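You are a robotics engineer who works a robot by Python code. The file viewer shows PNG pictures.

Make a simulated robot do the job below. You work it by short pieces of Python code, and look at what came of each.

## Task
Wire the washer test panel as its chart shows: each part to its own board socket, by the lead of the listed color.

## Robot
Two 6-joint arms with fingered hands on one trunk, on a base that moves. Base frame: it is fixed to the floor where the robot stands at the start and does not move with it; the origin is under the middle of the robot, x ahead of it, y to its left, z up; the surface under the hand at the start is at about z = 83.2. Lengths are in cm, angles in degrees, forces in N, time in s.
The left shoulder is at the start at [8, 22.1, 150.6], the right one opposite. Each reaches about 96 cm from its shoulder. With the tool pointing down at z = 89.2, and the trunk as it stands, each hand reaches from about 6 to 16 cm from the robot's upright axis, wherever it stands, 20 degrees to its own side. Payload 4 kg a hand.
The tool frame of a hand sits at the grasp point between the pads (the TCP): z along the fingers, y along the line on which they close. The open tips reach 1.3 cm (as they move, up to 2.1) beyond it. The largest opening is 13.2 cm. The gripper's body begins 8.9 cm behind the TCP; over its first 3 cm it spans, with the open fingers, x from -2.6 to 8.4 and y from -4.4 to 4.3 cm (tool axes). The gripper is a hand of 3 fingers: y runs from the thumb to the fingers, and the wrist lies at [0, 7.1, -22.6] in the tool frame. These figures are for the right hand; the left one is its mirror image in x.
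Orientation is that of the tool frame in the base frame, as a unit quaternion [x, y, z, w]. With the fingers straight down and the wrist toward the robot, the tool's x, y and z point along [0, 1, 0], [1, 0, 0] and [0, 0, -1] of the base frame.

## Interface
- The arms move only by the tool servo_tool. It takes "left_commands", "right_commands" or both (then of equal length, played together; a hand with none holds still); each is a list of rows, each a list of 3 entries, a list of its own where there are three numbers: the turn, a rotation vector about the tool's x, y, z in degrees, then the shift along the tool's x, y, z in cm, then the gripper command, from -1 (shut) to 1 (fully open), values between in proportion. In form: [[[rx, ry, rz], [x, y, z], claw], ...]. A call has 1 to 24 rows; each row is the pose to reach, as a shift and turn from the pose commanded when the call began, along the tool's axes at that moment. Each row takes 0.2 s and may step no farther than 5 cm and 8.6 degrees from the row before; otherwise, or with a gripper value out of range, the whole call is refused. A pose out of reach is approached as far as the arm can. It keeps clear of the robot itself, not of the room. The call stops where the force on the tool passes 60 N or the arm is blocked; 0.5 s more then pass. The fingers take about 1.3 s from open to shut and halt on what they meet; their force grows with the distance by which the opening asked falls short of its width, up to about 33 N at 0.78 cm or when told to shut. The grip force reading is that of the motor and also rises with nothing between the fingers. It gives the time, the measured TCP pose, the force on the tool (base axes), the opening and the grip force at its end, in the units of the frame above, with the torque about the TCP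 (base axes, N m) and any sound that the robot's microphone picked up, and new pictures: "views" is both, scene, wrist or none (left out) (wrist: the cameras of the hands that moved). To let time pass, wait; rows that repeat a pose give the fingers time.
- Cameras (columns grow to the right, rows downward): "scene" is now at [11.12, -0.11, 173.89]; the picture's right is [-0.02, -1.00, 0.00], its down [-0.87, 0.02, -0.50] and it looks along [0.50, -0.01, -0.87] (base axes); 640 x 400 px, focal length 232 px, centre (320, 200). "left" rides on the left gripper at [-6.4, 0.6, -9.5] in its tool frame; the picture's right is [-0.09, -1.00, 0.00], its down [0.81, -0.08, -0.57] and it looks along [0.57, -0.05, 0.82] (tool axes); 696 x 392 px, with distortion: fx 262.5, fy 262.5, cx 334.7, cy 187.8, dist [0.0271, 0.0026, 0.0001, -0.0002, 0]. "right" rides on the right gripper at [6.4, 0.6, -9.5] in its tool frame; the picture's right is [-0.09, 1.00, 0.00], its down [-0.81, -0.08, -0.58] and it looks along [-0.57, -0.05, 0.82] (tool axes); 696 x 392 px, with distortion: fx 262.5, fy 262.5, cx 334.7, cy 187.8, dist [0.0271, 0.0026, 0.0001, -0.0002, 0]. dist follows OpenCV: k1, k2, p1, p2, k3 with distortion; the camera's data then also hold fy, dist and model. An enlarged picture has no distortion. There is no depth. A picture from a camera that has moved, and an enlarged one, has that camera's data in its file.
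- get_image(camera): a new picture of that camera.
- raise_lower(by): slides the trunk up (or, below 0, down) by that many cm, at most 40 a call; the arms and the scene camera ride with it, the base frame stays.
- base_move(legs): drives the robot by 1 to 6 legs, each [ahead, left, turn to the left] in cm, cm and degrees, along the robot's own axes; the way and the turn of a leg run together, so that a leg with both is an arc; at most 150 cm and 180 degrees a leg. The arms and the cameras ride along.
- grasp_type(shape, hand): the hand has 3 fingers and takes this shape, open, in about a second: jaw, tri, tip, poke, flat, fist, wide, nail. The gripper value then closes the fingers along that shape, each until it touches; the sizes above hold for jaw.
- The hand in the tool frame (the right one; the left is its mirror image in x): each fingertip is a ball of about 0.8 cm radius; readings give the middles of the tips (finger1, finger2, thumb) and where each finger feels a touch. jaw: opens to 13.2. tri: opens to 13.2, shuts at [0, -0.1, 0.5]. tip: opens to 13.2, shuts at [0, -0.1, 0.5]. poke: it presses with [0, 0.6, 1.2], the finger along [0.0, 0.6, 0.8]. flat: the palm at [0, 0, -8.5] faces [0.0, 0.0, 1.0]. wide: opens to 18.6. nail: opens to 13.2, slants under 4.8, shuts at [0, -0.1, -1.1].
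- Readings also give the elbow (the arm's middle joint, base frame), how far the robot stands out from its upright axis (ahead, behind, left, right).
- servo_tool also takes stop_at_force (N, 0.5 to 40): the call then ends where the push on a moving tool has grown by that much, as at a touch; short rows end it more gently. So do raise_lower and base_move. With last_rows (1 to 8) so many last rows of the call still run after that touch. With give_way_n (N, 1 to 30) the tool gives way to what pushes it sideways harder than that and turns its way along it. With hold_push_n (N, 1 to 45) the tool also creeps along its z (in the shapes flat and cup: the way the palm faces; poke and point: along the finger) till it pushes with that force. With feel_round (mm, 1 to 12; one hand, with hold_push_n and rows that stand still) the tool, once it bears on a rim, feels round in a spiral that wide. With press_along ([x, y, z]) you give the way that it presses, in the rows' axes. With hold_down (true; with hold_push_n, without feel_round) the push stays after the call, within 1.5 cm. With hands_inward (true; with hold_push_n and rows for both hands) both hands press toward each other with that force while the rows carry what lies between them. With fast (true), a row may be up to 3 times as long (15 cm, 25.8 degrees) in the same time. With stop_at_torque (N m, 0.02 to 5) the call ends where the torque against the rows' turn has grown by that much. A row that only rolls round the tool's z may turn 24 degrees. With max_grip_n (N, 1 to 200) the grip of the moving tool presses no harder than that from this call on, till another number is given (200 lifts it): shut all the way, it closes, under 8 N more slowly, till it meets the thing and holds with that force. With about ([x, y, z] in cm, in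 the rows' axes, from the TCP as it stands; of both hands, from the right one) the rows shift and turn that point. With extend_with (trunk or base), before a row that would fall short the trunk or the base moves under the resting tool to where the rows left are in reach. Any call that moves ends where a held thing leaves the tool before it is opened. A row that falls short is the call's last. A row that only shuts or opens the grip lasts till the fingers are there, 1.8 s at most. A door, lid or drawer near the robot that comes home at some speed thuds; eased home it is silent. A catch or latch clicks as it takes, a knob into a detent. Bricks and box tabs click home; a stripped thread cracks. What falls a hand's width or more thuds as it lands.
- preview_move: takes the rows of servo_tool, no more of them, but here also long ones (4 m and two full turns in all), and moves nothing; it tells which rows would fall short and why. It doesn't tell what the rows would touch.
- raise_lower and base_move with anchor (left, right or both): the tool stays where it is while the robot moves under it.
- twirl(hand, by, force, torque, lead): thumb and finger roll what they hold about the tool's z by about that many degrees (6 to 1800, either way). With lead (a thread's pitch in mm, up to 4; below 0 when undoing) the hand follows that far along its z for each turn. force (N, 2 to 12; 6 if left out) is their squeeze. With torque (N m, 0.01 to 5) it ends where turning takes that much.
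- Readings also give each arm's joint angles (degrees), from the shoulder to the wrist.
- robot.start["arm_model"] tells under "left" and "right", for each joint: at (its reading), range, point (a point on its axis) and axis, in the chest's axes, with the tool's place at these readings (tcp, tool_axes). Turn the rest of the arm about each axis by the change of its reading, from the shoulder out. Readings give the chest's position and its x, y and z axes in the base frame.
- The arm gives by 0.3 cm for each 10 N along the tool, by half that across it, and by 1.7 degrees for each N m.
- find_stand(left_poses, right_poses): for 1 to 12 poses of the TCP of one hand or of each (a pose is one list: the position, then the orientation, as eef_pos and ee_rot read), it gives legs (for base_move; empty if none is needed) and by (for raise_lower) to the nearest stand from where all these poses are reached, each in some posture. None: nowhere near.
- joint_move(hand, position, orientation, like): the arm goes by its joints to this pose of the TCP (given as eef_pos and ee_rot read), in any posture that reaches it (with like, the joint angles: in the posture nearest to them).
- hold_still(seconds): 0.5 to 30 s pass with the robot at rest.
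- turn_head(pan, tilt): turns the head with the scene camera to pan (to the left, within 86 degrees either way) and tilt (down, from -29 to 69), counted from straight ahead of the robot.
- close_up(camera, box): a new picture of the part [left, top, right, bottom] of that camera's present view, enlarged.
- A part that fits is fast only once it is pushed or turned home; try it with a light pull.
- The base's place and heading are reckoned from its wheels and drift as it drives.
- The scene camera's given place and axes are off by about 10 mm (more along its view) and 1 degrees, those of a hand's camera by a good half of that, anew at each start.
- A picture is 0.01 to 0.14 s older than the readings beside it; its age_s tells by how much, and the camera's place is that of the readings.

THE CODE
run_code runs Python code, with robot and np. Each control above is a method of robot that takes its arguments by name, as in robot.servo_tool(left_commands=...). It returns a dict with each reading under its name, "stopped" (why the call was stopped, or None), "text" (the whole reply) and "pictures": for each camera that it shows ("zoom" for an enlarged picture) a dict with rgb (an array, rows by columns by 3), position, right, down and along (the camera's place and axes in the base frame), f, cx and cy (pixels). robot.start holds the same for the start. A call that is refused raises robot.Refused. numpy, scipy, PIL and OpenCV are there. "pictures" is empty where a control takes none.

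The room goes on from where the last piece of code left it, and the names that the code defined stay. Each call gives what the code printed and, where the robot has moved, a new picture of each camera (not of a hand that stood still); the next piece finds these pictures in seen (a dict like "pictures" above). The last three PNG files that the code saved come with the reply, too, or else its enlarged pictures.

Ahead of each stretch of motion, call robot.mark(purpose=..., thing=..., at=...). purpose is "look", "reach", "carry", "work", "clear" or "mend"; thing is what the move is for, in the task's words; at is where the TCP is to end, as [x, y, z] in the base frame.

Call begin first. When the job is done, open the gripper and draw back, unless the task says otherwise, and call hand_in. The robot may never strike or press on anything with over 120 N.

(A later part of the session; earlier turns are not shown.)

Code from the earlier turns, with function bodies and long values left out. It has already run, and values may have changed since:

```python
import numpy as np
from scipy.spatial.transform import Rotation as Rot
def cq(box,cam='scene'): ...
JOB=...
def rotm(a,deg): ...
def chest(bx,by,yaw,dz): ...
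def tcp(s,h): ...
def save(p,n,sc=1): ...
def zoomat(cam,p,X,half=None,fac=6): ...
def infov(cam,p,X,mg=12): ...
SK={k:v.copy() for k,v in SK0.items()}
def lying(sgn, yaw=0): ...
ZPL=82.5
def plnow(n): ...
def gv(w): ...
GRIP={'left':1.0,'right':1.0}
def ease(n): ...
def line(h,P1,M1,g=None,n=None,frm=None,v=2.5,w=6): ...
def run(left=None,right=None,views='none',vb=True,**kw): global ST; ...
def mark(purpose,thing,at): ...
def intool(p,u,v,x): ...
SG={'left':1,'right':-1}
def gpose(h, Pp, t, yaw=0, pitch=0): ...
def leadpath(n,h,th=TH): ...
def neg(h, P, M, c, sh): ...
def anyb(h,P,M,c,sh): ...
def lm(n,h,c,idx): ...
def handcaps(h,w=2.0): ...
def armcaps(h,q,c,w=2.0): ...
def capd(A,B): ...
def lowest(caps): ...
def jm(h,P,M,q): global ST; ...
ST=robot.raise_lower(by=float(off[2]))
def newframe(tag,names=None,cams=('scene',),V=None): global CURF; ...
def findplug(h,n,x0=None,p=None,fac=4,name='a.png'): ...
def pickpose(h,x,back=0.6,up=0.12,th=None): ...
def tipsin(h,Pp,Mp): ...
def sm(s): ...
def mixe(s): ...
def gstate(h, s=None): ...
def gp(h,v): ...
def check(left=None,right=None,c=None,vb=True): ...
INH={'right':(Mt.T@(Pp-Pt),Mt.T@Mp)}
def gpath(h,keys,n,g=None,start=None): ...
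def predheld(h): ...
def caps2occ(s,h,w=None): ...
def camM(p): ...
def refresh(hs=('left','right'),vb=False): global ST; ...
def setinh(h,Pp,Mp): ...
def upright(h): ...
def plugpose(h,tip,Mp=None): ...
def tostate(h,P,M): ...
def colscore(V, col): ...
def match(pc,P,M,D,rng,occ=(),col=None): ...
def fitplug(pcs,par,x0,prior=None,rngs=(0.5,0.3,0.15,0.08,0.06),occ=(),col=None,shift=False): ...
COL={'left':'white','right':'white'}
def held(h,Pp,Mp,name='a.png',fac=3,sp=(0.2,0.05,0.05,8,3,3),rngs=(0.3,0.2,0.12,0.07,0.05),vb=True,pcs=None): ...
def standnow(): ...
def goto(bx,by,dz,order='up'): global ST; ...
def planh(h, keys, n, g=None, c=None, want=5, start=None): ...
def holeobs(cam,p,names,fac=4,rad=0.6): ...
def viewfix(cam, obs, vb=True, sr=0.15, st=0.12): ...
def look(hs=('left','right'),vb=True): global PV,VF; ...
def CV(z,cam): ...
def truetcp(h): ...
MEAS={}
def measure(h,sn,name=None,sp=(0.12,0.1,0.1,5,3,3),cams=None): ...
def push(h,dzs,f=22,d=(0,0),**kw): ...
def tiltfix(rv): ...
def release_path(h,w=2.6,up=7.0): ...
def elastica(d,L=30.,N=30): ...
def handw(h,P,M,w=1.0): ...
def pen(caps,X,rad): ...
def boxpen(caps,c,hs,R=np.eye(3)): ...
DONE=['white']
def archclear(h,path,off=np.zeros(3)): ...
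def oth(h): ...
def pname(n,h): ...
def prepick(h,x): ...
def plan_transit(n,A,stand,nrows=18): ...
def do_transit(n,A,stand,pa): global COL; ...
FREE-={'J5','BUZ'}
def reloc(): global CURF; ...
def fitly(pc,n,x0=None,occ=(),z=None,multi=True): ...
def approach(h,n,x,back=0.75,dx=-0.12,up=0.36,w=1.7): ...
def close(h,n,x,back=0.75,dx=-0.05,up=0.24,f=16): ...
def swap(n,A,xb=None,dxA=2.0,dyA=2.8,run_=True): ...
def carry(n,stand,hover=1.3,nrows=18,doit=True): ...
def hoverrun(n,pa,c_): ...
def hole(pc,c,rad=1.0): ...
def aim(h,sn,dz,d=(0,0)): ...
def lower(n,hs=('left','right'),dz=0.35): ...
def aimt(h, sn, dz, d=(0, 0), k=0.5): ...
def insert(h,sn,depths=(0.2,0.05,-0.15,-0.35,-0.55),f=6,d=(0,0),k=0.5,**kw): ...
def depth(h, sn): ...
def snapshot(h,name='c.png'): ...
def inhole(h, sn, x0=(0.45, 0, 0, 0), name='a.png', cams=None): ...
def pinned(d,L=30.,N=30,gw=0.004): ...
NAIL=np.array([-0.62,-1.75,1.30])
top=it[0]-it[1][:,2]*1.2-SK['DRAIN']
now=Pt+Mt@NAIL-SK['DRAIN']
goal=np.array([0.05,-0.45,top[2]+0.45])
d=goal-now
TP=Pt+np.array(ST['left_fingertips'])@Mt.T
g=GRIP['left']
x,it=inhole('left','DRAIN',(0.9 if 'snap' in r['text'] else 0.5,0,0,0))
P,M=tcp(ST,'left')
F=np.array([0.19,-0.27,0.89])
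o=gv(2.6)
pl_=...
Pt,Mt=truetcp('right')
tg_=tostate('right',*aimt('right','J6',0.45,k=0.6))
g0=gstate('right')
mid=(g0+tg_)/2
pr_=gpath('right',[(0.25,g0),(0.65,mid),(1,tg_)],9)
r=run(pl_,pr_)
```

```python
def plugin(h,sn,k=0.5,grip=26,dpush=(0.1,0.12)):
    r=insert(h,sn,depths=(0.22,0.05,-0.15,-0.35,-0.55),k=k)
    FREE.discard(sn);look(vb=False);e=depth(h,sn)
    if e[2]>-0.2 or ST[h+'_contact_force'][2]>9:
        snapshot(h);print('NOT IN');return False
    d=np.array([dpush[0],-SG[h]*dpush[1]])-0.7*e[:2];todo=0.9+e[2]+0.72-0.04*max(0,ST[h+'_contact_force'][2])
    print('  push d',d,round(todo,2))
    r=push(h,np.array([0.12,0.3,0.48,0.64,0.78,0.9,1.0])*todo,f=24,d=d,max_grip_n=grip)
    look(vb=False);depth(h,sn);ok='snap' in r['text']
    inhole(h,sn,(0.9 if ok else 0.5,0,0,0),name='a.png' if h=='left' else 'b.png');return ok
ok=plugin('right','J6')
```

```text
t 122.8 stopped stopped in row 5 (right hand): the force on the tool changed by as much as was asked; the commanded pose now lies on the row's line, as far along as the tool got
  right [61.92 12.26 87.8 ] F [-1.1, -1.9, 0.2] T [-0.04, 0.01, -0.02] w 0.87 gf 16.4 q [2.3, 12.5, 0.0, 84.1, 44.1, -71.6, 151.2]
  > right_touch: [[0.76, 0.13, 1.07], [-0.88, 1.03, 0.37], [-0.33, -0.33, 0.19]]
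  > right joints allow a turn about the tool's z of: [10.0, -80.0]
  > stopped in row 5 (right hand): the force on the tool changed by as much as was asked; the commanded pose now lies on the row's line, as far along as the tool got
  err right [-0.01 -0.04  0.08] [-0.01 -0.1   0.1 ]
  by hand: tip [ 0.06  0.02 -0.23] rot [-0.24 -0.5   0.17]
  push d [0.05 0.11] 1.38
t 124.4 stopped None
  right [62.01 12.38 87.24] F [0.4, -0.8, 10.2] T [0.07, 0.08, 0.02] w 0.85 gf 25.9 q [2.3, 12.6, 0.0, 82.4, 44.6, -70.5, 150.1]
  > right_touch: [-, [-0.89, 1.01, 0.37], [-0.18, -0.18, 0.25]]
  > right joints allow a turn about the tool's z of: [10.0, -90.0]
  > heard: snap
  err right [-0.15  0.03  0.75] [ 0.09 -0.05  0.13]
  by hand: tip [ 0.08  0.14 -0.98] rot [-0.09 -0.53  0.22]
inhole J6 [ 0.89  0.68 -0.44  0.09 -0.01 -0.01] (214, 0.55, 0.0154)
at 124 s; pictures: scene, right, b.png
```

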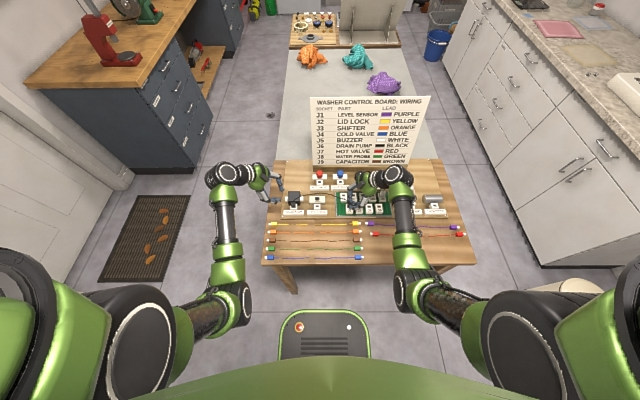

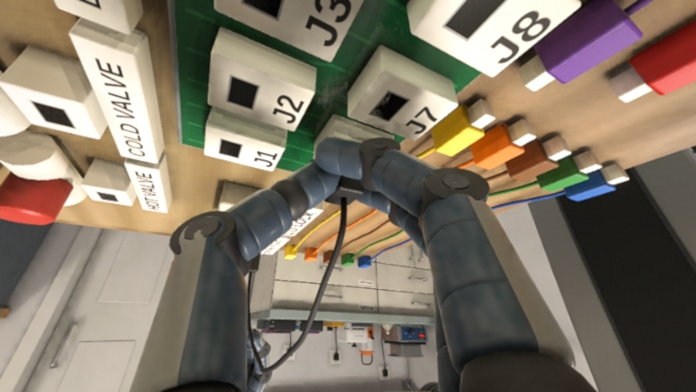

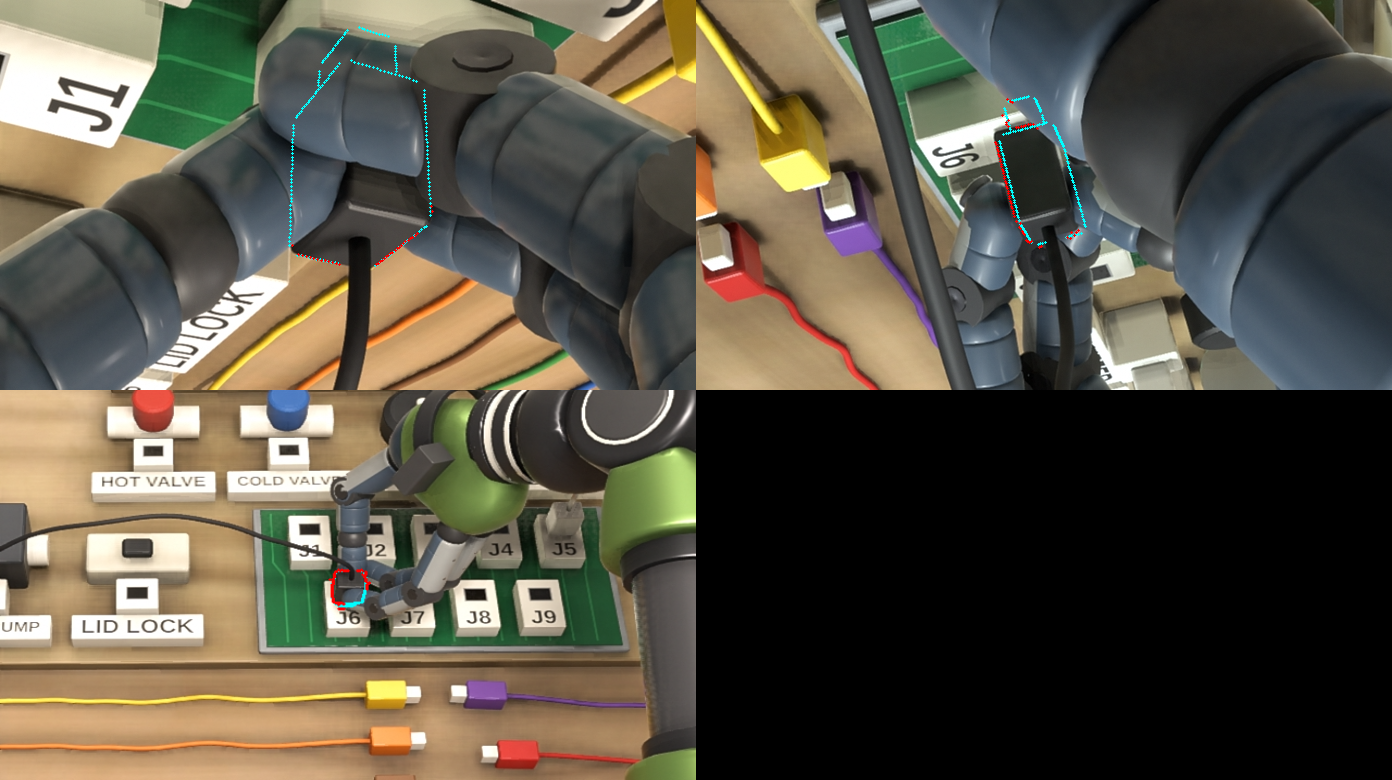

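```python
DONE.append('black')
def plan_next(n,A,stand,holding=('left','right'),nrows=21,exit=None):
    B=oth(A);off=np.array(stand)-standnow();xa=plnow(pname(n,A));xb=plnow(pname(n,B))
    fin={A:prepick(A,xa),B:np.array([xb[0]+1.5,xb[1]+SG[B]*7,90,15,-SG[B]*4,0])};pa={}
    for h in SG:
        g0=gstate(h);g1=fin[h]-np.r_[off,0,0,0];P,M=tcp(ST,h);keys=[];pre=[]
        dz=np.array([0,0,0.045*max(0,ST[h+'_contact_force'][2])+0.1]) if h in holding else np.zeros(3)
        pre=[(P+dz,M,gv(2.6))]*2 if h in holding else [(P,M,GRIP[h])]*2
        s=g0
        if h in holding:
            ex=(exit or {}).get(h,[0,SG[h]*3.6,6.0]);s=g0+np.r_[ex,0,0,0];keys.append((0.24,s))
        mid=s+(g1-s)*0.3;mid[2]=max(s[2]+(g1[2]-s[2])*0.65,101.5);mid[3]=s[3]+(g1[3]-s[3])*0.25;mid[1]=SG[h]*max(SG[h]*mid[1],SG[h]*s[1]+1.5)
        keys+=[(0.5,mid),(1,g1)]
        p=planh(h,keys,nrows,gv(2.6));print(h,'arch',[archclear(h,p[i:i+3])[:3] for i in range(0,nrows,3)])
        pa[h]=pre+[(a+dz,b,c) for a,b,c in p]
    c_=check(pa['left'],pa['right']);print(c_)
    cP=chest(stand[0],stand[1],0,stand[2])
    for h in SG: print(h,'pick margin',round(neg(h,*pickpose(h,plnow(pname(n,h))),cP,1)[0],1))
    return pa,c_
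def do_next(n,A,stand,pa,c_):
    global COL
    if c_[0]<2 or c_[1]<2 or not c_[2]: print('not run');return None
    mark('clear',COL[A]+' lead',pa[A][-1][0]);r=run(pa['left'],pa['right']);COL={'left':n,'right':n}
    if r['stopped']: return None
    save(cq([150,120,510,300]),'c.png',1.5)
    mark('reach',n+' lead',gp(A,prepick(A,plnow(pname(n,A))))[0]);goto(*stand,order='down');reloc()
    return findplug(A,pname(n,A))
stand=(-2.5,27.2,-23)
pa,c_=plan_next('blue','right',stand,holding=('right',))
o=do_next('blue','right',stand,pa,c_)
```

```text
left arch [(-5.8, 't1', 'black'), (-7.3, 't1', 'black'), (-9.0, '', 'white'), (-9.0, '', 'white'), (-9.0, '', 'white'), (-9.0, '', 'white'), (-9.0, '', 'white')]
right arch [(0.0, 'cam', 'white'), (-0.0, 'cam', 'white'), (-3.0, 'cam', 'white'), (-9.0, '', 'white'), (-9.0, '', 'white'), (-9.0, '', 'white'), (-9.0, '', 'white')]
margins {'left': (9.1, 22, [-2.0, 4.0, 0.0, 134.0, 4.0, -106.0, 152.0]), 'right': (10.1, 11, [-0.0, 13.0, 0.0, 112.0, 25.0, -95.0, 162.0])} 
 arms (7.6, 'hand', 'wrist', 22) low {'left': (92.7, 'u1', 0), 'right': (85.8, 'u1', 0)} step [2.2 6.4]
(9.1, 7.6, np.True_)
left pick margin 9.4
right pick margin 8.9
t 130.4 stopped None
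  left [ 50.64  46.77 106.35] F [0.1, 0.0, 1.2] T [-0.02, 0.0, -0.01] w 2.64 gf 0.1 q [-2.6, 3.5, 0.0, 135.0, 3.9, -106.1, 152.1]
  right [ 48.99  10.32 103.78] F [-0.5, -0.7, -0.8] T [-0.01, 0.0, 0.03] w 2.61 gf 0.1 q [-41.8, 6.3, 0.0, 110.4, -50.9, -104.2, 159.8]
  > left joints allow a turn about the tool's z of: [20.0, -20.0]
  > right joints allow a turn about the tool's z of: [10.0, -30.0]
  err left [ 0.05 -0.29 -0.09] [0.05 0.09 0.11]
  err right [-0.03  0.2  -0.67] [-0.04  0.32 -0.01]
t 134.9 stopped None
  left [43.27 50.44 90.74] F [-0.7, 0.3, 0.2] T [0.02, 0.01, 0.0] w 2.64 gf 0.1 q [-2.7, 3.7, 0.0, 135.1, 3.9, -106.3, 152.1]
  right [41.58 14.04 87.88] F [0.1, -0.2, 0.1] T [0.01, -0.01, -0.03] w 2.61 gf 0.0 q [-41.8, 6.4, 0.0, 110.5, -50.9, -104.3, 159.7]
stand [ -2.48  27.43 -23.02] -0.2578292674707128
frame [ 0.1  -0.11 -0.14  0.  ] 11
blueR [41.3  10.95 -0.1 ] shift [ 0.   -0.01 -0.81] (107, 0.93, 0.0023)
at 135 s; pictures: scene, right, left, c.png, a.png
```

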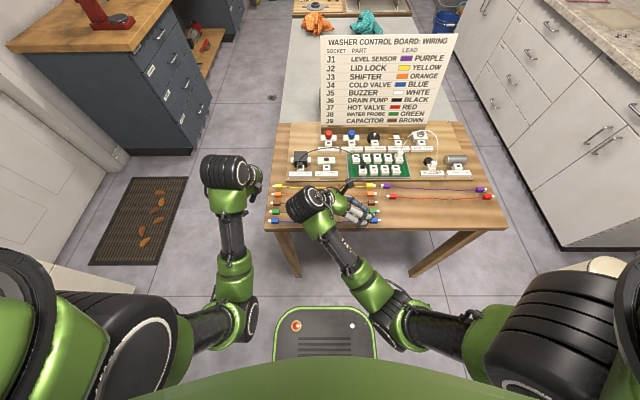

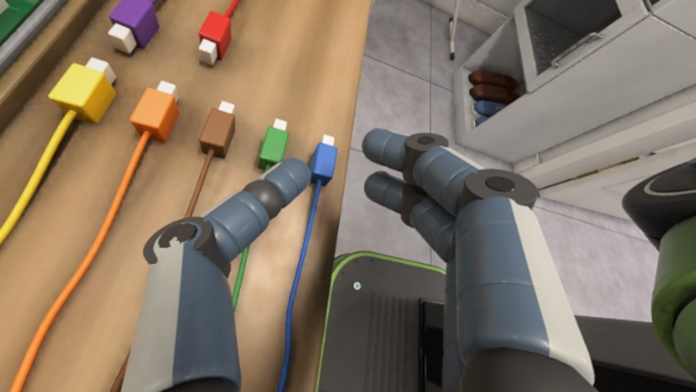

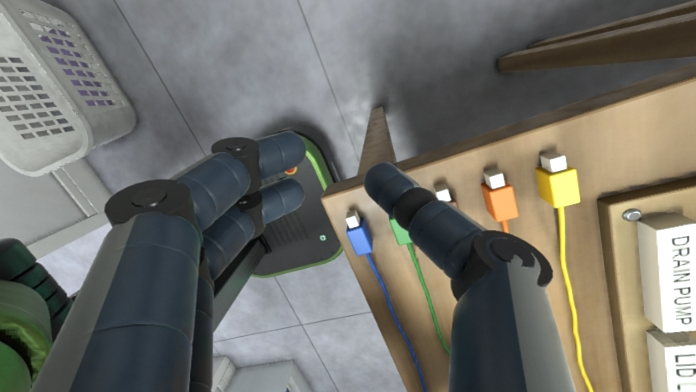

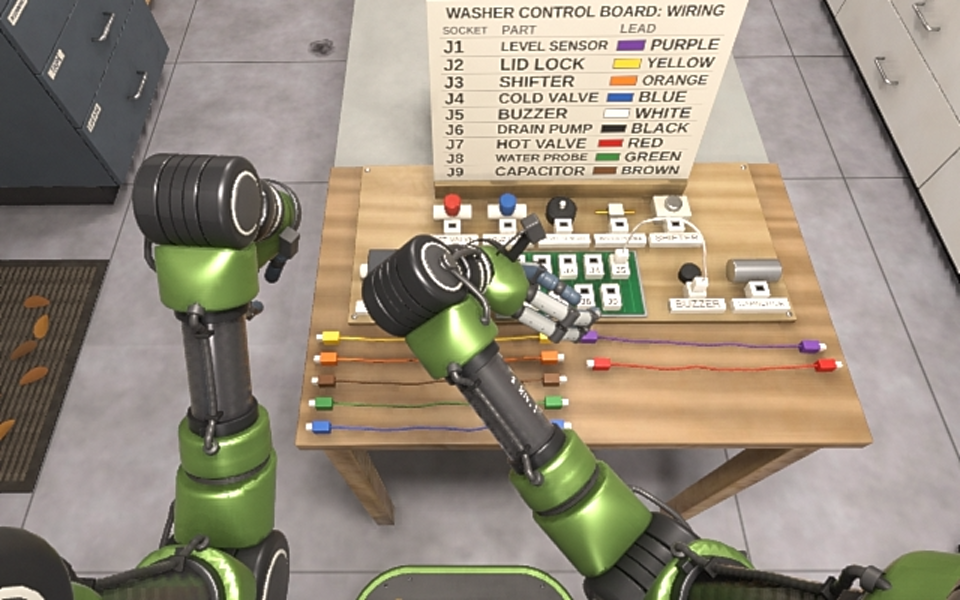

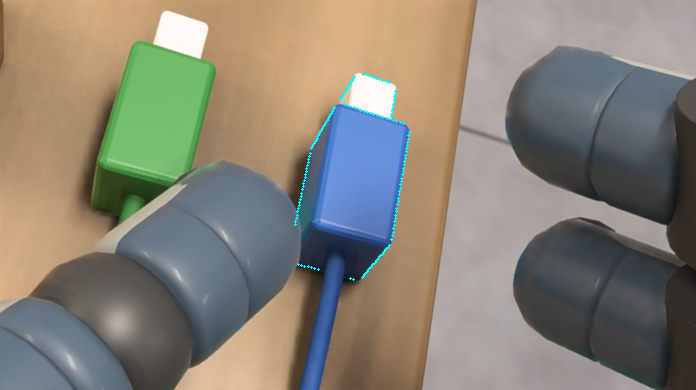

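```python
def pick(h,n,x,back=0.75,dx=-0.12,f=16):
    o=approach(h,n,x,back=back,dx=dx)
    if o is None: return False
    x2,q=o
    if not(q[1]>0.7 and q[0]>45 and np.linalg.norm((x2-x)[:2])<0.6 and np.linalg.norm(ST[h+'_contact_force'])<9): print('CHECK');return False
    r=close(h,n,x2,back=back,f=f)
    return r[h+'_gripper_force']>5
xa,q=o
if pick('right','blue',xa):
    ob=swap('blue','right',dyA=2.4)
    Pp,Mp,q2=held('right',*predheld('right'),name='b.png');setinh('right',Pp,Mp);print(tipsin('right',Pp,Mp))
```

```text
t 136.6 stopped None
  right [41.56 12.11 84.92] F [-0.2, 5.1, 28.9] T [-0.11, -0.09, 0.07] w 1.5 gf 0.0 q [-39.5, 3.0, 0.0, 108.7, -50.3, -99.3, 162.9]
  > right_touch: [-, -, [-0.47, -0.69, 0.98]]
  > right joints allow a turn about the tool's z of: [10.0, -40.0]
  err right [0.1  0.36 0.89] [-0.39 -0.74  0.25]
blueR [41.33 10.76 -0.  ] shift [ 0.04 -0.19  0.09] (106, 0.93, 0.003)
[[-0.78  3.2   0.03]
 [-1.76  1.38 -1.09]
 [ 0.86  1.68 -1.3 ]]
CHECK
at 137 s; pictures: scene, right, b.png
```

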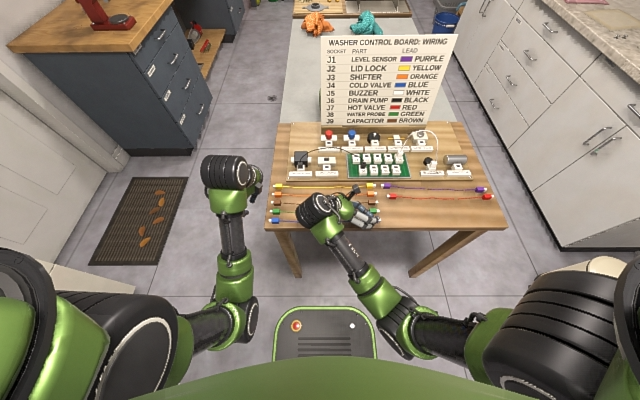

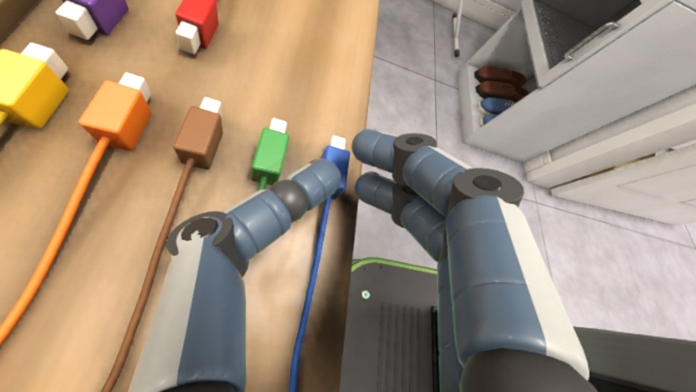

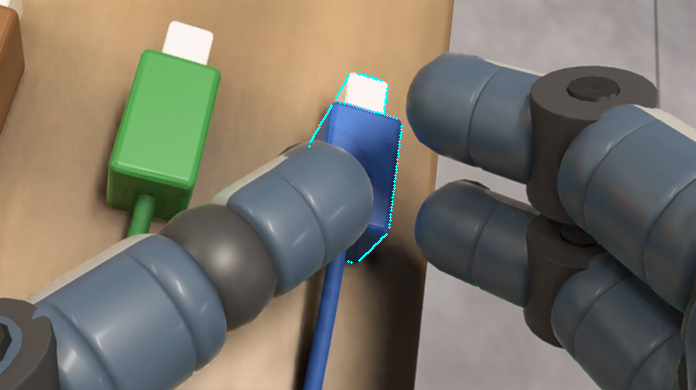

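```python
P,M=tcp(ST,'right');F=np.array([0.1,0.36,0.89]);o=gv(1.9)
path=[(P+F*0.8,M,gv(1.7)),(P+F+[0.1,0.1,0.3],M,o),(P+F+[0.2,0.2,0.5],M,o)]
mark('mend','blue lead',path[-1][0]);r=run(right=path);refresh(['right']);print(r['right_fingertips'])
xa,q=findplug('right','blueR',xa,fac=3);print(tipsin('right',np.r_[xa[:2],ZPL],lying(-1,xa[2])))
```

```text
t 138.0 stopped None
  right [41.75 12.29 85.25] F [-1.0, 0.2, -1.1] T [0.01, -0.02, 0.01] w 1.94 gf 0.0 q [-39.3, 3.9, 0.0, 108.9, -49.9, -100.4, 162.2]
  > right joints allow a turn about the tool's z of: [10.0, -40.0]
  err right [-0.11 -0.27 -1.07] [ 0.43  0.75 -0.35]
[[1.17, 1.71, 0.54], [-1.22, 1.65, 0.51], [0.03, -1.93, 0.38]]
blueR [41.24 10.91  0.49] shift [-0.05 -0.04  0.59] (122, 0.87, 0.0027)
[[-0.44  3.68 -0.07]
 [-1.38  1.86 -1.31]
 [ 2.39  1.49 -1.4 ]]
at 138 s; pictures: scene, right, a.png
```

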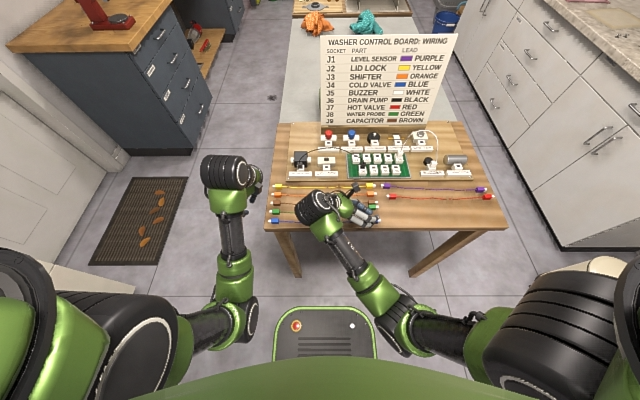

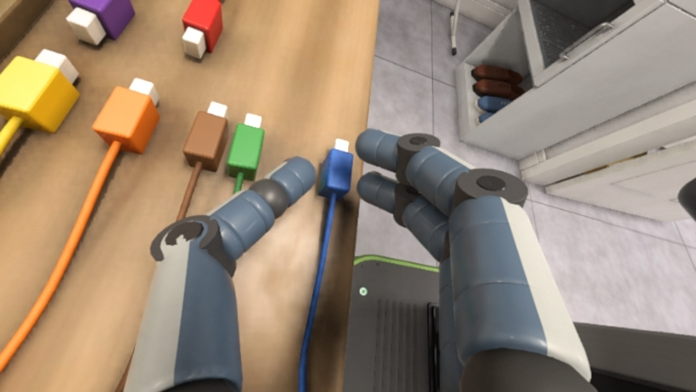

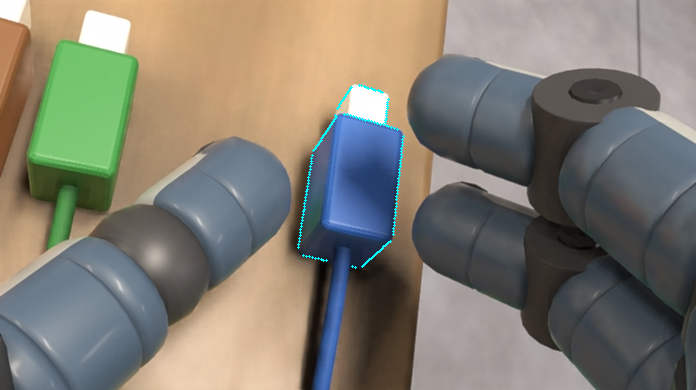

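```python
def approach(h,n,x,back=0.75,dx=0.0,up=0.36,w=1.8,behind=1.3):
    P1,M1=pickpose(h,x,back,up);Rz=rotm([0,0,1],x[2]);P1=P1+Rz@np.array([dx,0,0]);Pm=P1+Rz@np.array([0,-SG[h]*behind,0.55])
    P,M=tcp(ST,h);n1=2 if np.linalg.norm(P-Pm)<2 else 3
    path=line(h,Pm,M1,gv(w),n=n1)+[(P1+(Pm-P1)*[s,s,s*s],M1,gv(w)) for s in(0.6,0.25,0)]
    c_=check(**{h:path},vb=False)
    if c_[0]<1.5 or c_[1]<1.5 or not c_[2]: print('check failed',c_);check(**{h:path});return None
    mark('reach',n+' lead',P1);r=run(**{h:path},stop_at_force=9);refresh([h])
    x2,q=findplug(h,pname(n,h),x,fac=3,name='b.png')
    tp=tipsin(h,np.r_[x2[:2],ZPL],lying(SG[h],x2[2]));print(tp)
    return x2,q
def pick(h,n,x,back=0.75,dx=0.0,f=16):
    o=approach(h,n,x,back=back,dx=dx)
    if o is None: return False
    x2,q=o
    if ST['stopped'] or not(q[1]>0.7 and q[0]>45 and np.linalg.norm((x2-x)[:2])<0.6 and np.linalg.norm(ST[h+'_contact_force'])<9): print('CHECK');return False
    r=close(h,n,x2,back=back,f=f)
    return r[h+'_gripper_force']>5
if pick('right','blue',xa,dx=0.05):
    ob=swap('blue','right',dyA=2.4)
    Pp,Mp,q2=held('right',*predheld('right'),name='b.png');setinh('right',Pp,Mp);print(tipsin('right',Pp,Mp))
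```

```text
t 139.6 stopped None
  right [41.51 11.52 83.98] F [0.0, 0.7, 0.8] T [0.03, 0.01, 0.02] w 1.88 gf 0.0 q [-39.0, 2.3, 0.0, 108.3, -49.4, -98.5, 163.3]
  > right joints allow a turn about the tool's z of: [10.0, -40.0]
  err right [-0.06 -0.19 -0.05] [-0.05 -0.1  -0.16]
blueR [41.13 10.81  0.5 ] shift [-0.11 -0.1   0.01] (87, 0.91, 0.0028)
[[-0.72  2.23  0.51]
 [-1.68  0.42 -0.72]
 [ 1.94  0.06 -0.77]]
corr [-0.13 -0.04 -0.05]
t 140.9 stopped None
  right [41.39 11.64 83.89] F [0.2, -0.2, 0.5] T [-0.01, 0.0, 0.01] w 0.97 gf 0.0 q [-39.2, 1.8, 0.0, 108.8, -49.3, -98.3, 163.2]
  > right_touch: [-, -, [-0.44, -0.56, 0.4]]
  > right joints allow a turn about the tool's z of: [10.0, -40.0]
  err right [ 0.03  0.03 -0.02] [ 0.04 -0.01  0.32]
held right [-0.09 -0.02 -0.05 -1.23  0.57 -0.91] (40, 0.88, 0.0033) sd [0.02 0.05 0.02 1.52 1.46 1.06]
[[ 0.27  1.74  0.48]
 [-1.44  0.2  -0.65]
 [ 1.65  0.13 -0.75]]
at 141 s; pictures: scene, right, b.png, c.png
```

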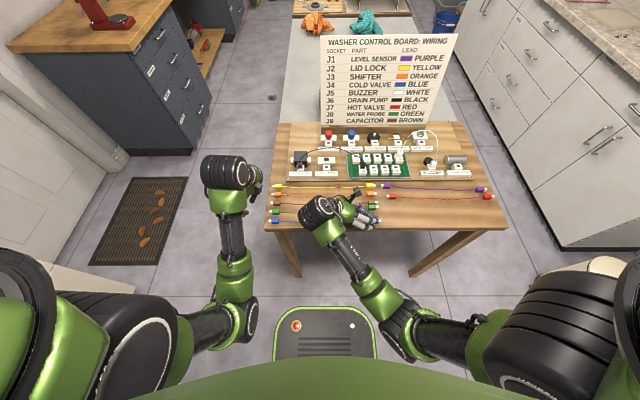

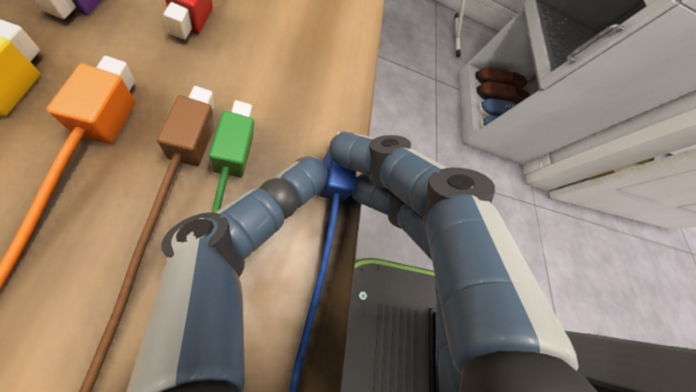

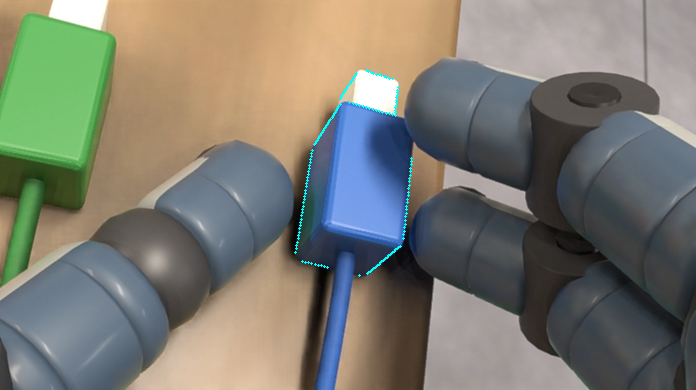

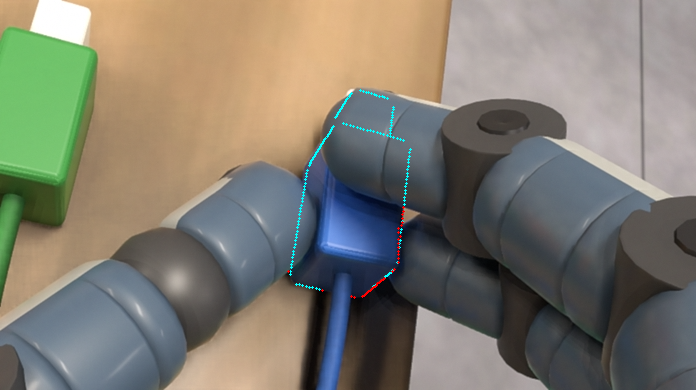

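```python
P,M=tcp(ST,'right');r=run(right=[(P,M,-1),(P,M,-1)],max_grip_n=16);print(r['right_fingertips']);refresh(['right'])
Pp,Mp,q2=held('right',*predheld('right'),name='b.png');setinh('right',Pp,Mp);print(tipsin('right',Pp,Mp))
```

```text
t 141.9 stopped None
  right [41.37 11.55 83.98] F [-0.3, -0.8, 4.0] T [-0.06, -0.02, 0.03] w 0.75 gf 15.9 q [-39.2, 1.8, 0.0, 108.8, -49.5, -98.3, 163.0]
  > right_touch: [[0.69, -0.09, 1.08], [-0.93, 0.79, 0.43], [-0.23, -0.39, 0.26]]
  > right joints allow a turn about the tool's z of: [10.0, -40.0]
  err right [ 0.02 -0.05  0.17] [ 0.06  0.02 -0.05]
[[1.21, 0.16, 0.3], [-1.26, 1.32, 0.51], [0.01, -1.03, 0.2]]
held right [-0.1  -0.01 -0.04  3.13  0.51 -1.5 ] (26, 0.92, 0.0039) sd [0.02 0.05 0.03 2.15 2.21 1.11]
[[ 0.69  1.71  0.14]
 [-1.34  0.07 -0.69]
 [ 1.33  0.39 -0.71]]
at 142 s; pictures: scene, b.png
```

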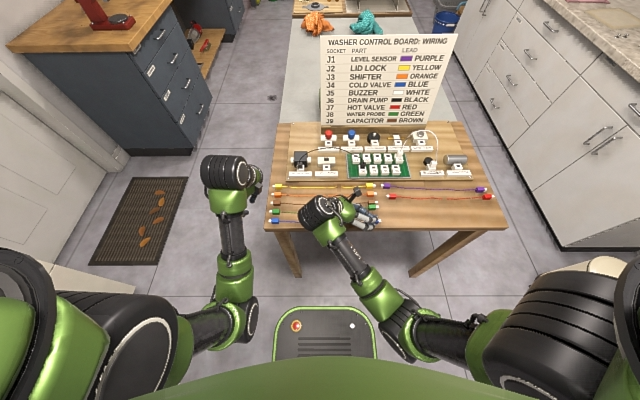

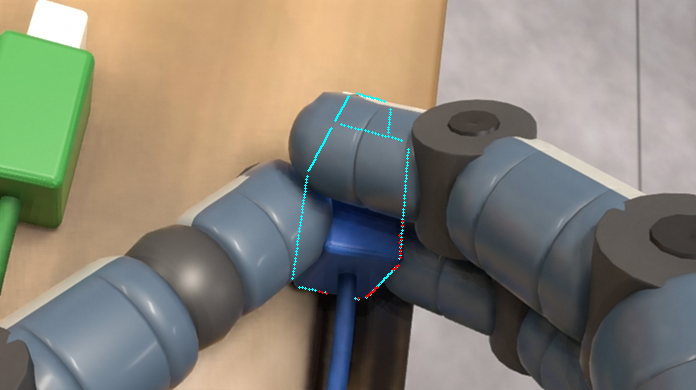

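```python
def close(h,n,x,back=0.75,dx=-0.03,up=0.24,f=16):
    P1,M1=pickpose(h,x,back,up);P1=P1+[dx,0,0];P,M=tcp(ST,h);print('corr',P1-P)
    mark('reach',n+' lead',P1)
    r=run(**{h:[(P1,M1,gv(1.5)),(P1,M1,-1),(P1,M1,-1),(P1,M1,-1)]},max_grip_n=f);refresh([h])
    Pp,Mp,q=held(h,np.r_[x[:2],ZPL],lying(SG[h],x[2]),name='c.png');setinh(h,Pp,Mp)
    print(tipsin(h,Pp,Mp));return r
ob=swap('blue','right',dyA=2.4)
Pp,Mp,q2=held('right',*predheld('right'),name='b.png');setinh('right',Pp,Mp);print(tipsin('right',Pp,Mp))
```

```text
margins {'left': (9.5, 0, [-3.0, 4.0, 0.0, 134.0, 3.0, -105.0, 152.0]), 'right': (6.6, 13, [-0.0, 2.0, 0.0, 129.0, 29.0, -96.0, 165.0])} 
 arms (5.1, 'wrist', 'hand', 14) low {'left': (86.2, 'fore', 14), 'right': (83.0, 'l1', 0)} step [1.  7.3]
(6.6, 5.1, np.True_)
t 146.2 stopped None
  left [41.79 40.4  88.1 ] F [0.8, -0.1, 0.9] T [0.0, 0.02, 0.03] w 2.64 gf 0.1 q [-41.5, 6.0, 0.0, 111.1, -50.8, -103.6, 159.1]
  right [43.57 13.3  87.64] F [-0.2, -0.6, -0.7] T [-0.03, 0.02, 0.02] w 0.2 gf 7.8 q [0.1, 1.4, 0.0, 129.5, 29.6, -96.1, 165.6]
  > right_touch: [-, [-0.92, 0.8, 0.49], [-0.18, -0.48, 0.44]]
  > left joints allow a turn about the tool's z of: [30.0, -10.0]
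  > right joints allow a turn about the tool's z of: [0.0, -50.0]
  err left [ 0.15 -0.08  0.12] [-0.08  0.03  0.11]
  err right [ 0.28 -0.   -0.24] [ 0.33  0.14 -0.04]
blueL [41.36 43.64  1.74] shift [0.01 0.3  3.59] (142, 0.96, 0.0013)
held right [ 0.03  0.03  0.12 -1.12 -0.55  1.79] (46, 0.91, 0.0027) sd [0.02 0.04 0.02 0.98 0.49 0.93]
[[ 0.9   1.43  0.14]
 [-1.37  0.09 -0.79]
 [ 1.32  0.24 -0.66]]
at 146 s; pictures: scene, right, left, a.png, b.png
```

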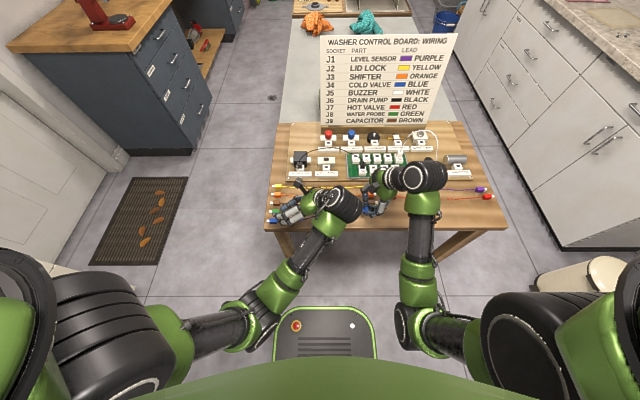

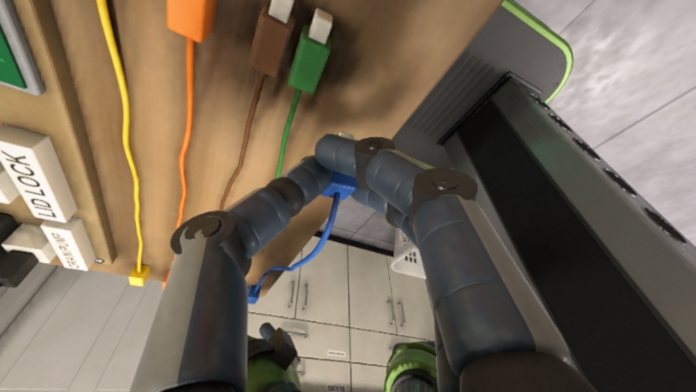

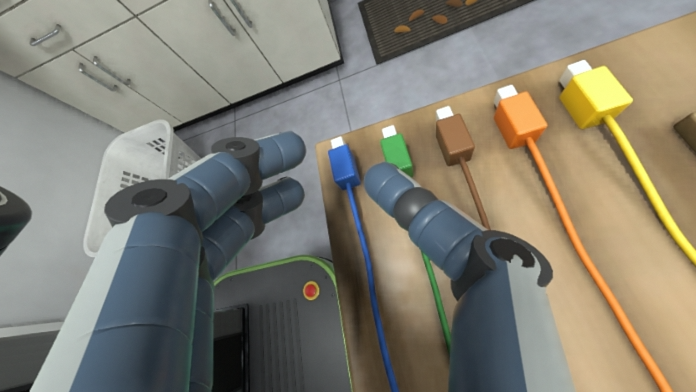

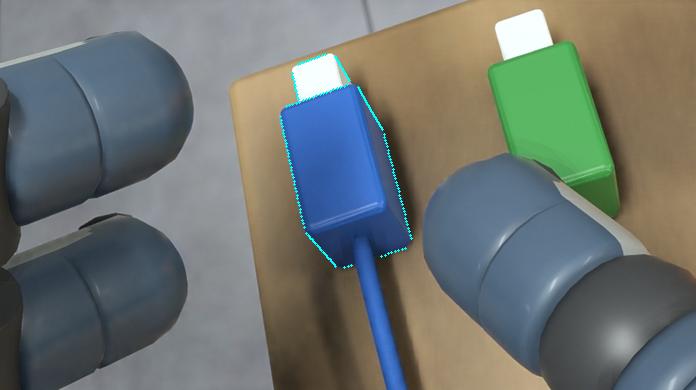

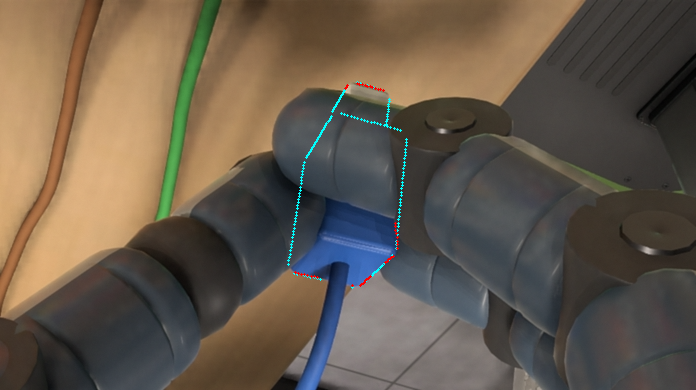

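```python
import inspect
ok=pick('left','blue',ob[0],back=0.82);print(ok)
```

```text
t 148.7 stopped None
  left [41.78 42.84 84.17] F [-0.5, -0.4, -0.5] T [-0.01, -0.01, 0.02] w 1.76 gf 0.1 q [-38.3, 3.5, 0.0, 107.4, -49.8, -100.0, 164.2]
  > right_touch: [-, [-0.88, 0.87, 0.47], [-0.22, -0.41, 0.43]]
  > left joints allow a turn about the tool's z of: [40.0, -10.0]
  err left [0.11 0.06 0.14] [-0.24 -0.05  0.01]
blueL [41.38 43.73  1.32] shift [ 0.02  0.09 -0.43] (119, 0.97, 0.0033)
[[-0.67 -2.5   0.28]
 [-1.76 -0.7  -0.88]
 [ 2.   -0.32 -1.02]]
corr [-0.14  0.17 -0.27]
t 150.4 stopped None
  left [41.52 42.89 83.92] F [-0.2, 1.1, 3.1] T [0.06, 0.0, -0.03] w 0.84 gf 15.8 q [-38.2, 2.8, 0.0, 107.8, -49.7, -99.4, 164.1]
  > left_touch: [[-0.66, 0.05, 1.38], [0.97, 0.57, 0.41], [0.33, -0.56, 0.32]]
  > right_touch: [-, [-0.91, 0.81, 0.52], [-0.22, -0.53, 0.4]]
  > left joints allow a turn about the tool's z of: [40.0, -10.0]
  err left [-0.14  0.02  0.01] [-0.07  0.01 -0.05]
held left [ 0.02  0.03 -0.1  -6.65  2.49  1.01] (43, 0.77, 0.0096) sd [0.02 0.05 0.03 2.55 0.73 0.99]
[[ 0.39 -1.79  0.17]
 [-1.35 -0.28 -0.88]
 [ 1.44 -0.32 -0.71]]
True
at 150 s; pictures: scene, left, b.png, c.png
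```

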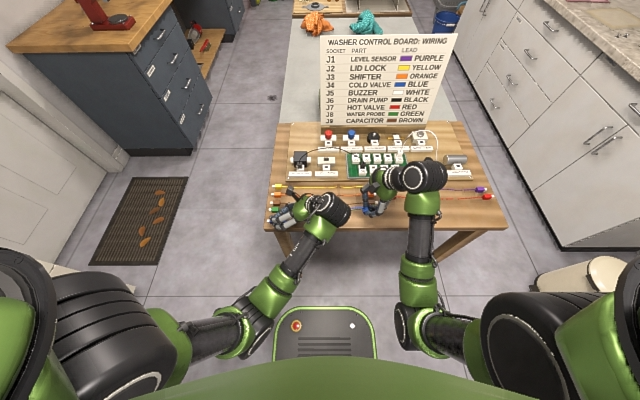

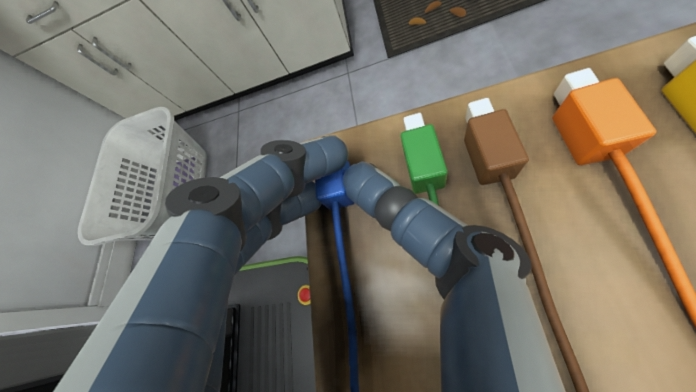

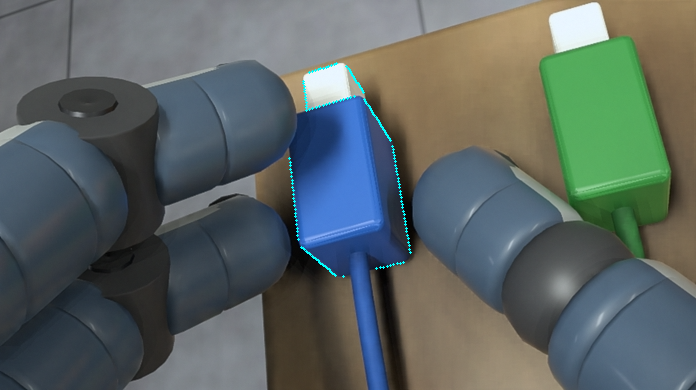

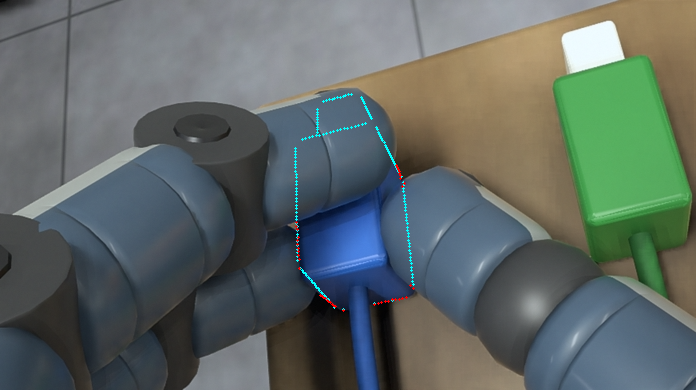

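```python
for h in SG: print(h,INH[h][0],np.degrees(Rot.from_matrix(INH[h][1]).as_rotvec()),ST[h+'_gripper_width'] if h+'_gripper_width' in ST else [k for k in ST if k.startswith(h)])
p=robot.close_up(camera='left',box=[250,110,430,240])
p=robot.close_up(camera='scene',box=[255,180,345,240])
```

```text
left [ 0.51 -0.02  1.19] [  21.52  -21.83 -111.95] 0.84
right [-0.38  0.17  1.15] [-25.77  20.52 -62.93] 0.2
at 151 s; pictures: 1193_zoom.png, 1194_zoom.png
```

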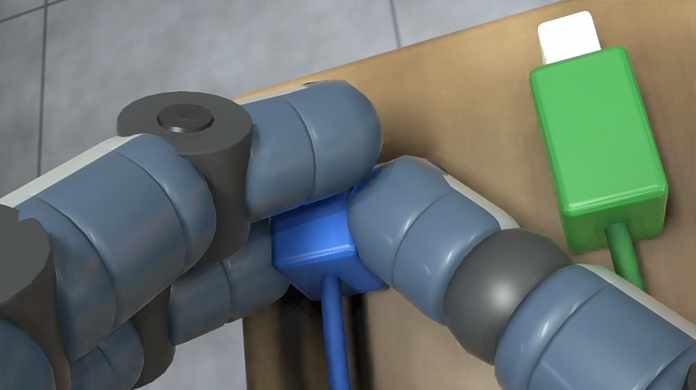

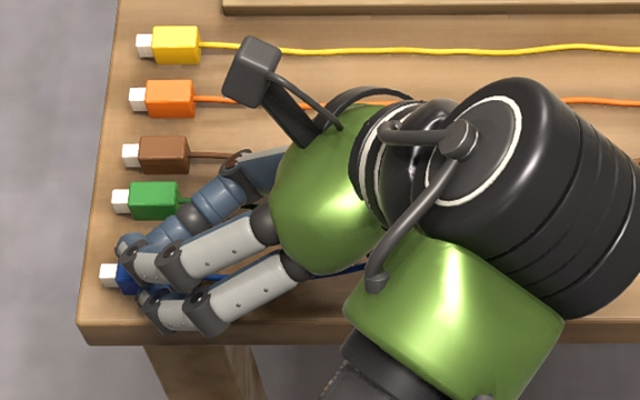

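```python
def standscan(n,bxs=(6,9,12,14),bys=None,dzs=(-3,-5,-8),hover=(0,)):
    sl,sr=JOB[n][:2];yc=(SK[sl][1]+SK[sr][1])/2
    for bx in bxs:
        for by in bys or (yc,):
            for dz in dzs:
                cP=chest(bx,by,0,dz);m=[]
                for h,sn in zip(('left','right'),(sl,sr)):
                    o=neg(h,*plugpose(h,SK[sn]+[0,0,-0.9]),cP,1);m.append(round(o[0],1))
                print(bx,round(by,1),dz,m)
standscan('blue')
```

```text
6 9.6 -3 [np.float64(11.0), np.float64(25.8)]
6 9.6 -5 [np.float64(14.5), np.float64(22.3)]
6 9.6 -8 [np.float64(17.8), np.float64(17.7)]
9 9.6 -3 [np.float64(18.2), np.float64(23.9)]
9 9.6 -5 [np.float64(19.4), np.float64(20.7)]
9 9.6 -8 [np.float64(15.1), np.float64(16.3)]
12 9.6 -3 [np.float64(20.0), np.float64(22.7)]
12 9.6 -5 [np.float64(17.1), np.float64(19.5)]
12 9.6 -8 [np.float64(13.2), np.float64(15.2)]
14 9.6 -3 [np.float64(18.7), np.float64(22.1)]
14 9.6 -5 [np.float64(15.9), np.float64(19.0)]
14 9.6 -8 [np.float64(12.1), np.float64(14.7)]
at 151 s; pictures: none, as the robot has not moved
```

```python
out=carry('blue',(9.5,9.7,-4.5))
```

```text
t 155.9 stopped None
  left [ 53.34  25.24 102.54] F [-0.8, -0.9, 0.2] T [0.01, -0.02, 0.01] w 0.5 gf 6.9 q [-38.3, 2.8, 0.0, 108.1, -49.6, -99.6, 163.9]
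  right [ 55.41  -4.42 106.45] F [0.2, -0.2, -0.4] T [-0.01, -0.02, 0.03] w 0.25 gf 7.0 q [0.0, 1.4, 0.0, 129.7, 29.6, -96.4, 165.8]
  > left_touch: [-, [0.84, 0.7, 0.35], [0.21, -0.57, 0.39]]
  > right_touch: [-, [-0.85, 0.84, 0.5], [-0.14, -0.53, 0.39]]
stand [ 9.39  9.5  -4.55] -0.2062639151900622
frame [-0.07 -0.23 -0.04  0.  ] 2
held left [-0.02  0.01 -0.01  0.68  0.25 -0.27] (9, 0.44, 0.0232) sd [0.04 0.05 0.05 3.39 1.97 2.89]
left [ 53.18  25.45 101.77  57.98   1.38  -0.01] [ 73.47  16.23  89.65 -25.92   0.8    2.67]
left arch (-1.2, 'l1', 'black', 8)
held right [-0.   -0.03  0.01  0.79 -0.15 -0.37] (46, 0.87, 0.005) sd [0.02 0.04 0.02 0.95 0.55 0.88]
right [ 54.88  -3.79 106.19 -12.15   6.12   0.12] [ 66.62   2.81  89.71 -30.28  -1.07   0.04]
right arch (2.2, 'palm', 'white', 17)
margins {'left': (8.1, 8, [-16.0, 11.0, 0.0, 104.0, -2.0, -84.0, 164.0]), 'right': (6.6, 0, [0.0, 2.0, 0.0, 127.0, 30.0, -95.0, 165.0])} 
 arms (7.3, 'wrist', 'hand', 0) low {'left': (87.8, 'u1', 17), 'right': (87.7, 'u1', 17)} step [1.7 5.5]
(6.6, 7.3, np.True_)
at 156 s; pictures: scene, right, left, 1211_zoom.png, 1215_zoom.png, 1217_zoom.png
```

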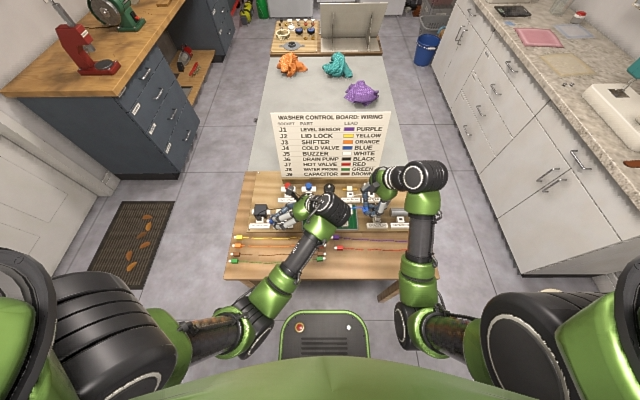

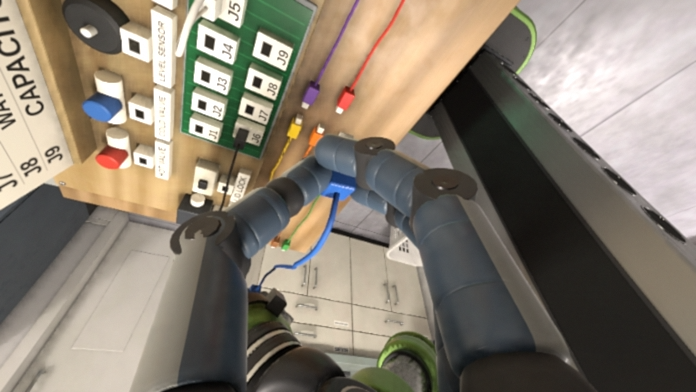

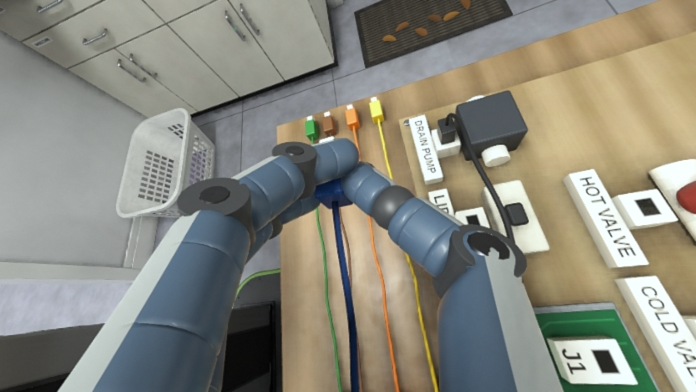

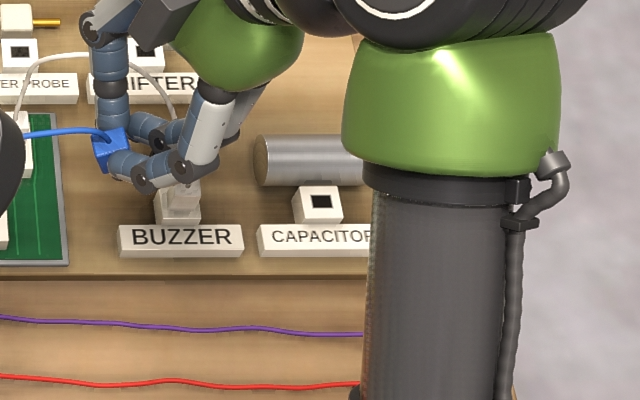

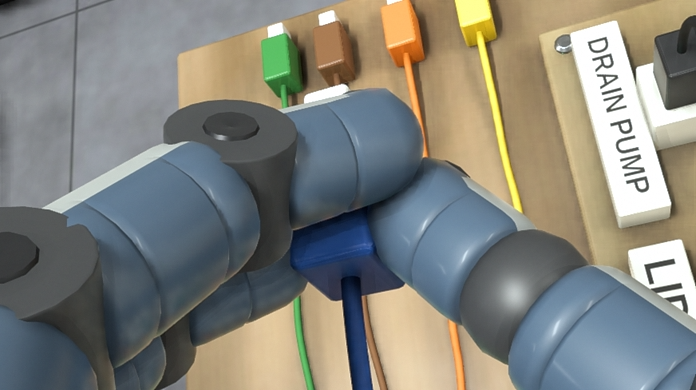

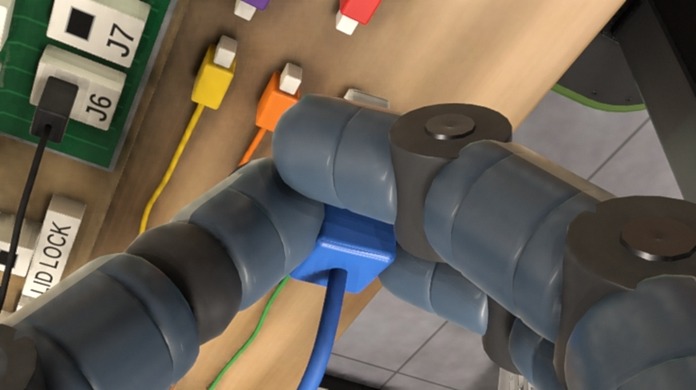

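```python
look();h='left'
Pp,Mp=predheld(h)
pcs=[CV(zoomat(cam,PV[cam],Pp+Mp[:,2]*0.5,fac=3.5 if cam==h else 6),cam) for cam in('left','right','scene') if infov(cam,PV[cam],Pp,10)]
print(len(pcs))
P2,M2,q=held(h,Pp,Mp,pcs=pcs,name='a.png',sp=(0.3,0.3,0.3,12,12,12),rngs=(0.5,0.4,0.3,0.2,0.12,0.07,0.05))
print(tipsin(h,P2,M2))
```

```text
left fix [-0.05  0.01  0.04 -0.01  0.07 -0.03] [('J1', [0.02, 0.11])] n 1 res 0.1
right no holes
scene fix [-0.01 -0.   -0.02  0.    0.    0.  ] [('WATER', [0.02, -0.0]), ('CAP', [0.0, 0.0])] n 2 res 0.1
3
held left [-0.26 -0.35 -0.15 -2.25  3.02  9.81] (70, 0.71, 0.0057) sd [0.03 0.04 0.02 1.38 1.24 1.44]
[[ 0.94 -1.61  0.13]
 [-1.02  0.3  -0.69]
 [ 1.67 -0.29 -0.42]]
at 156 s; pictures: a.png
```

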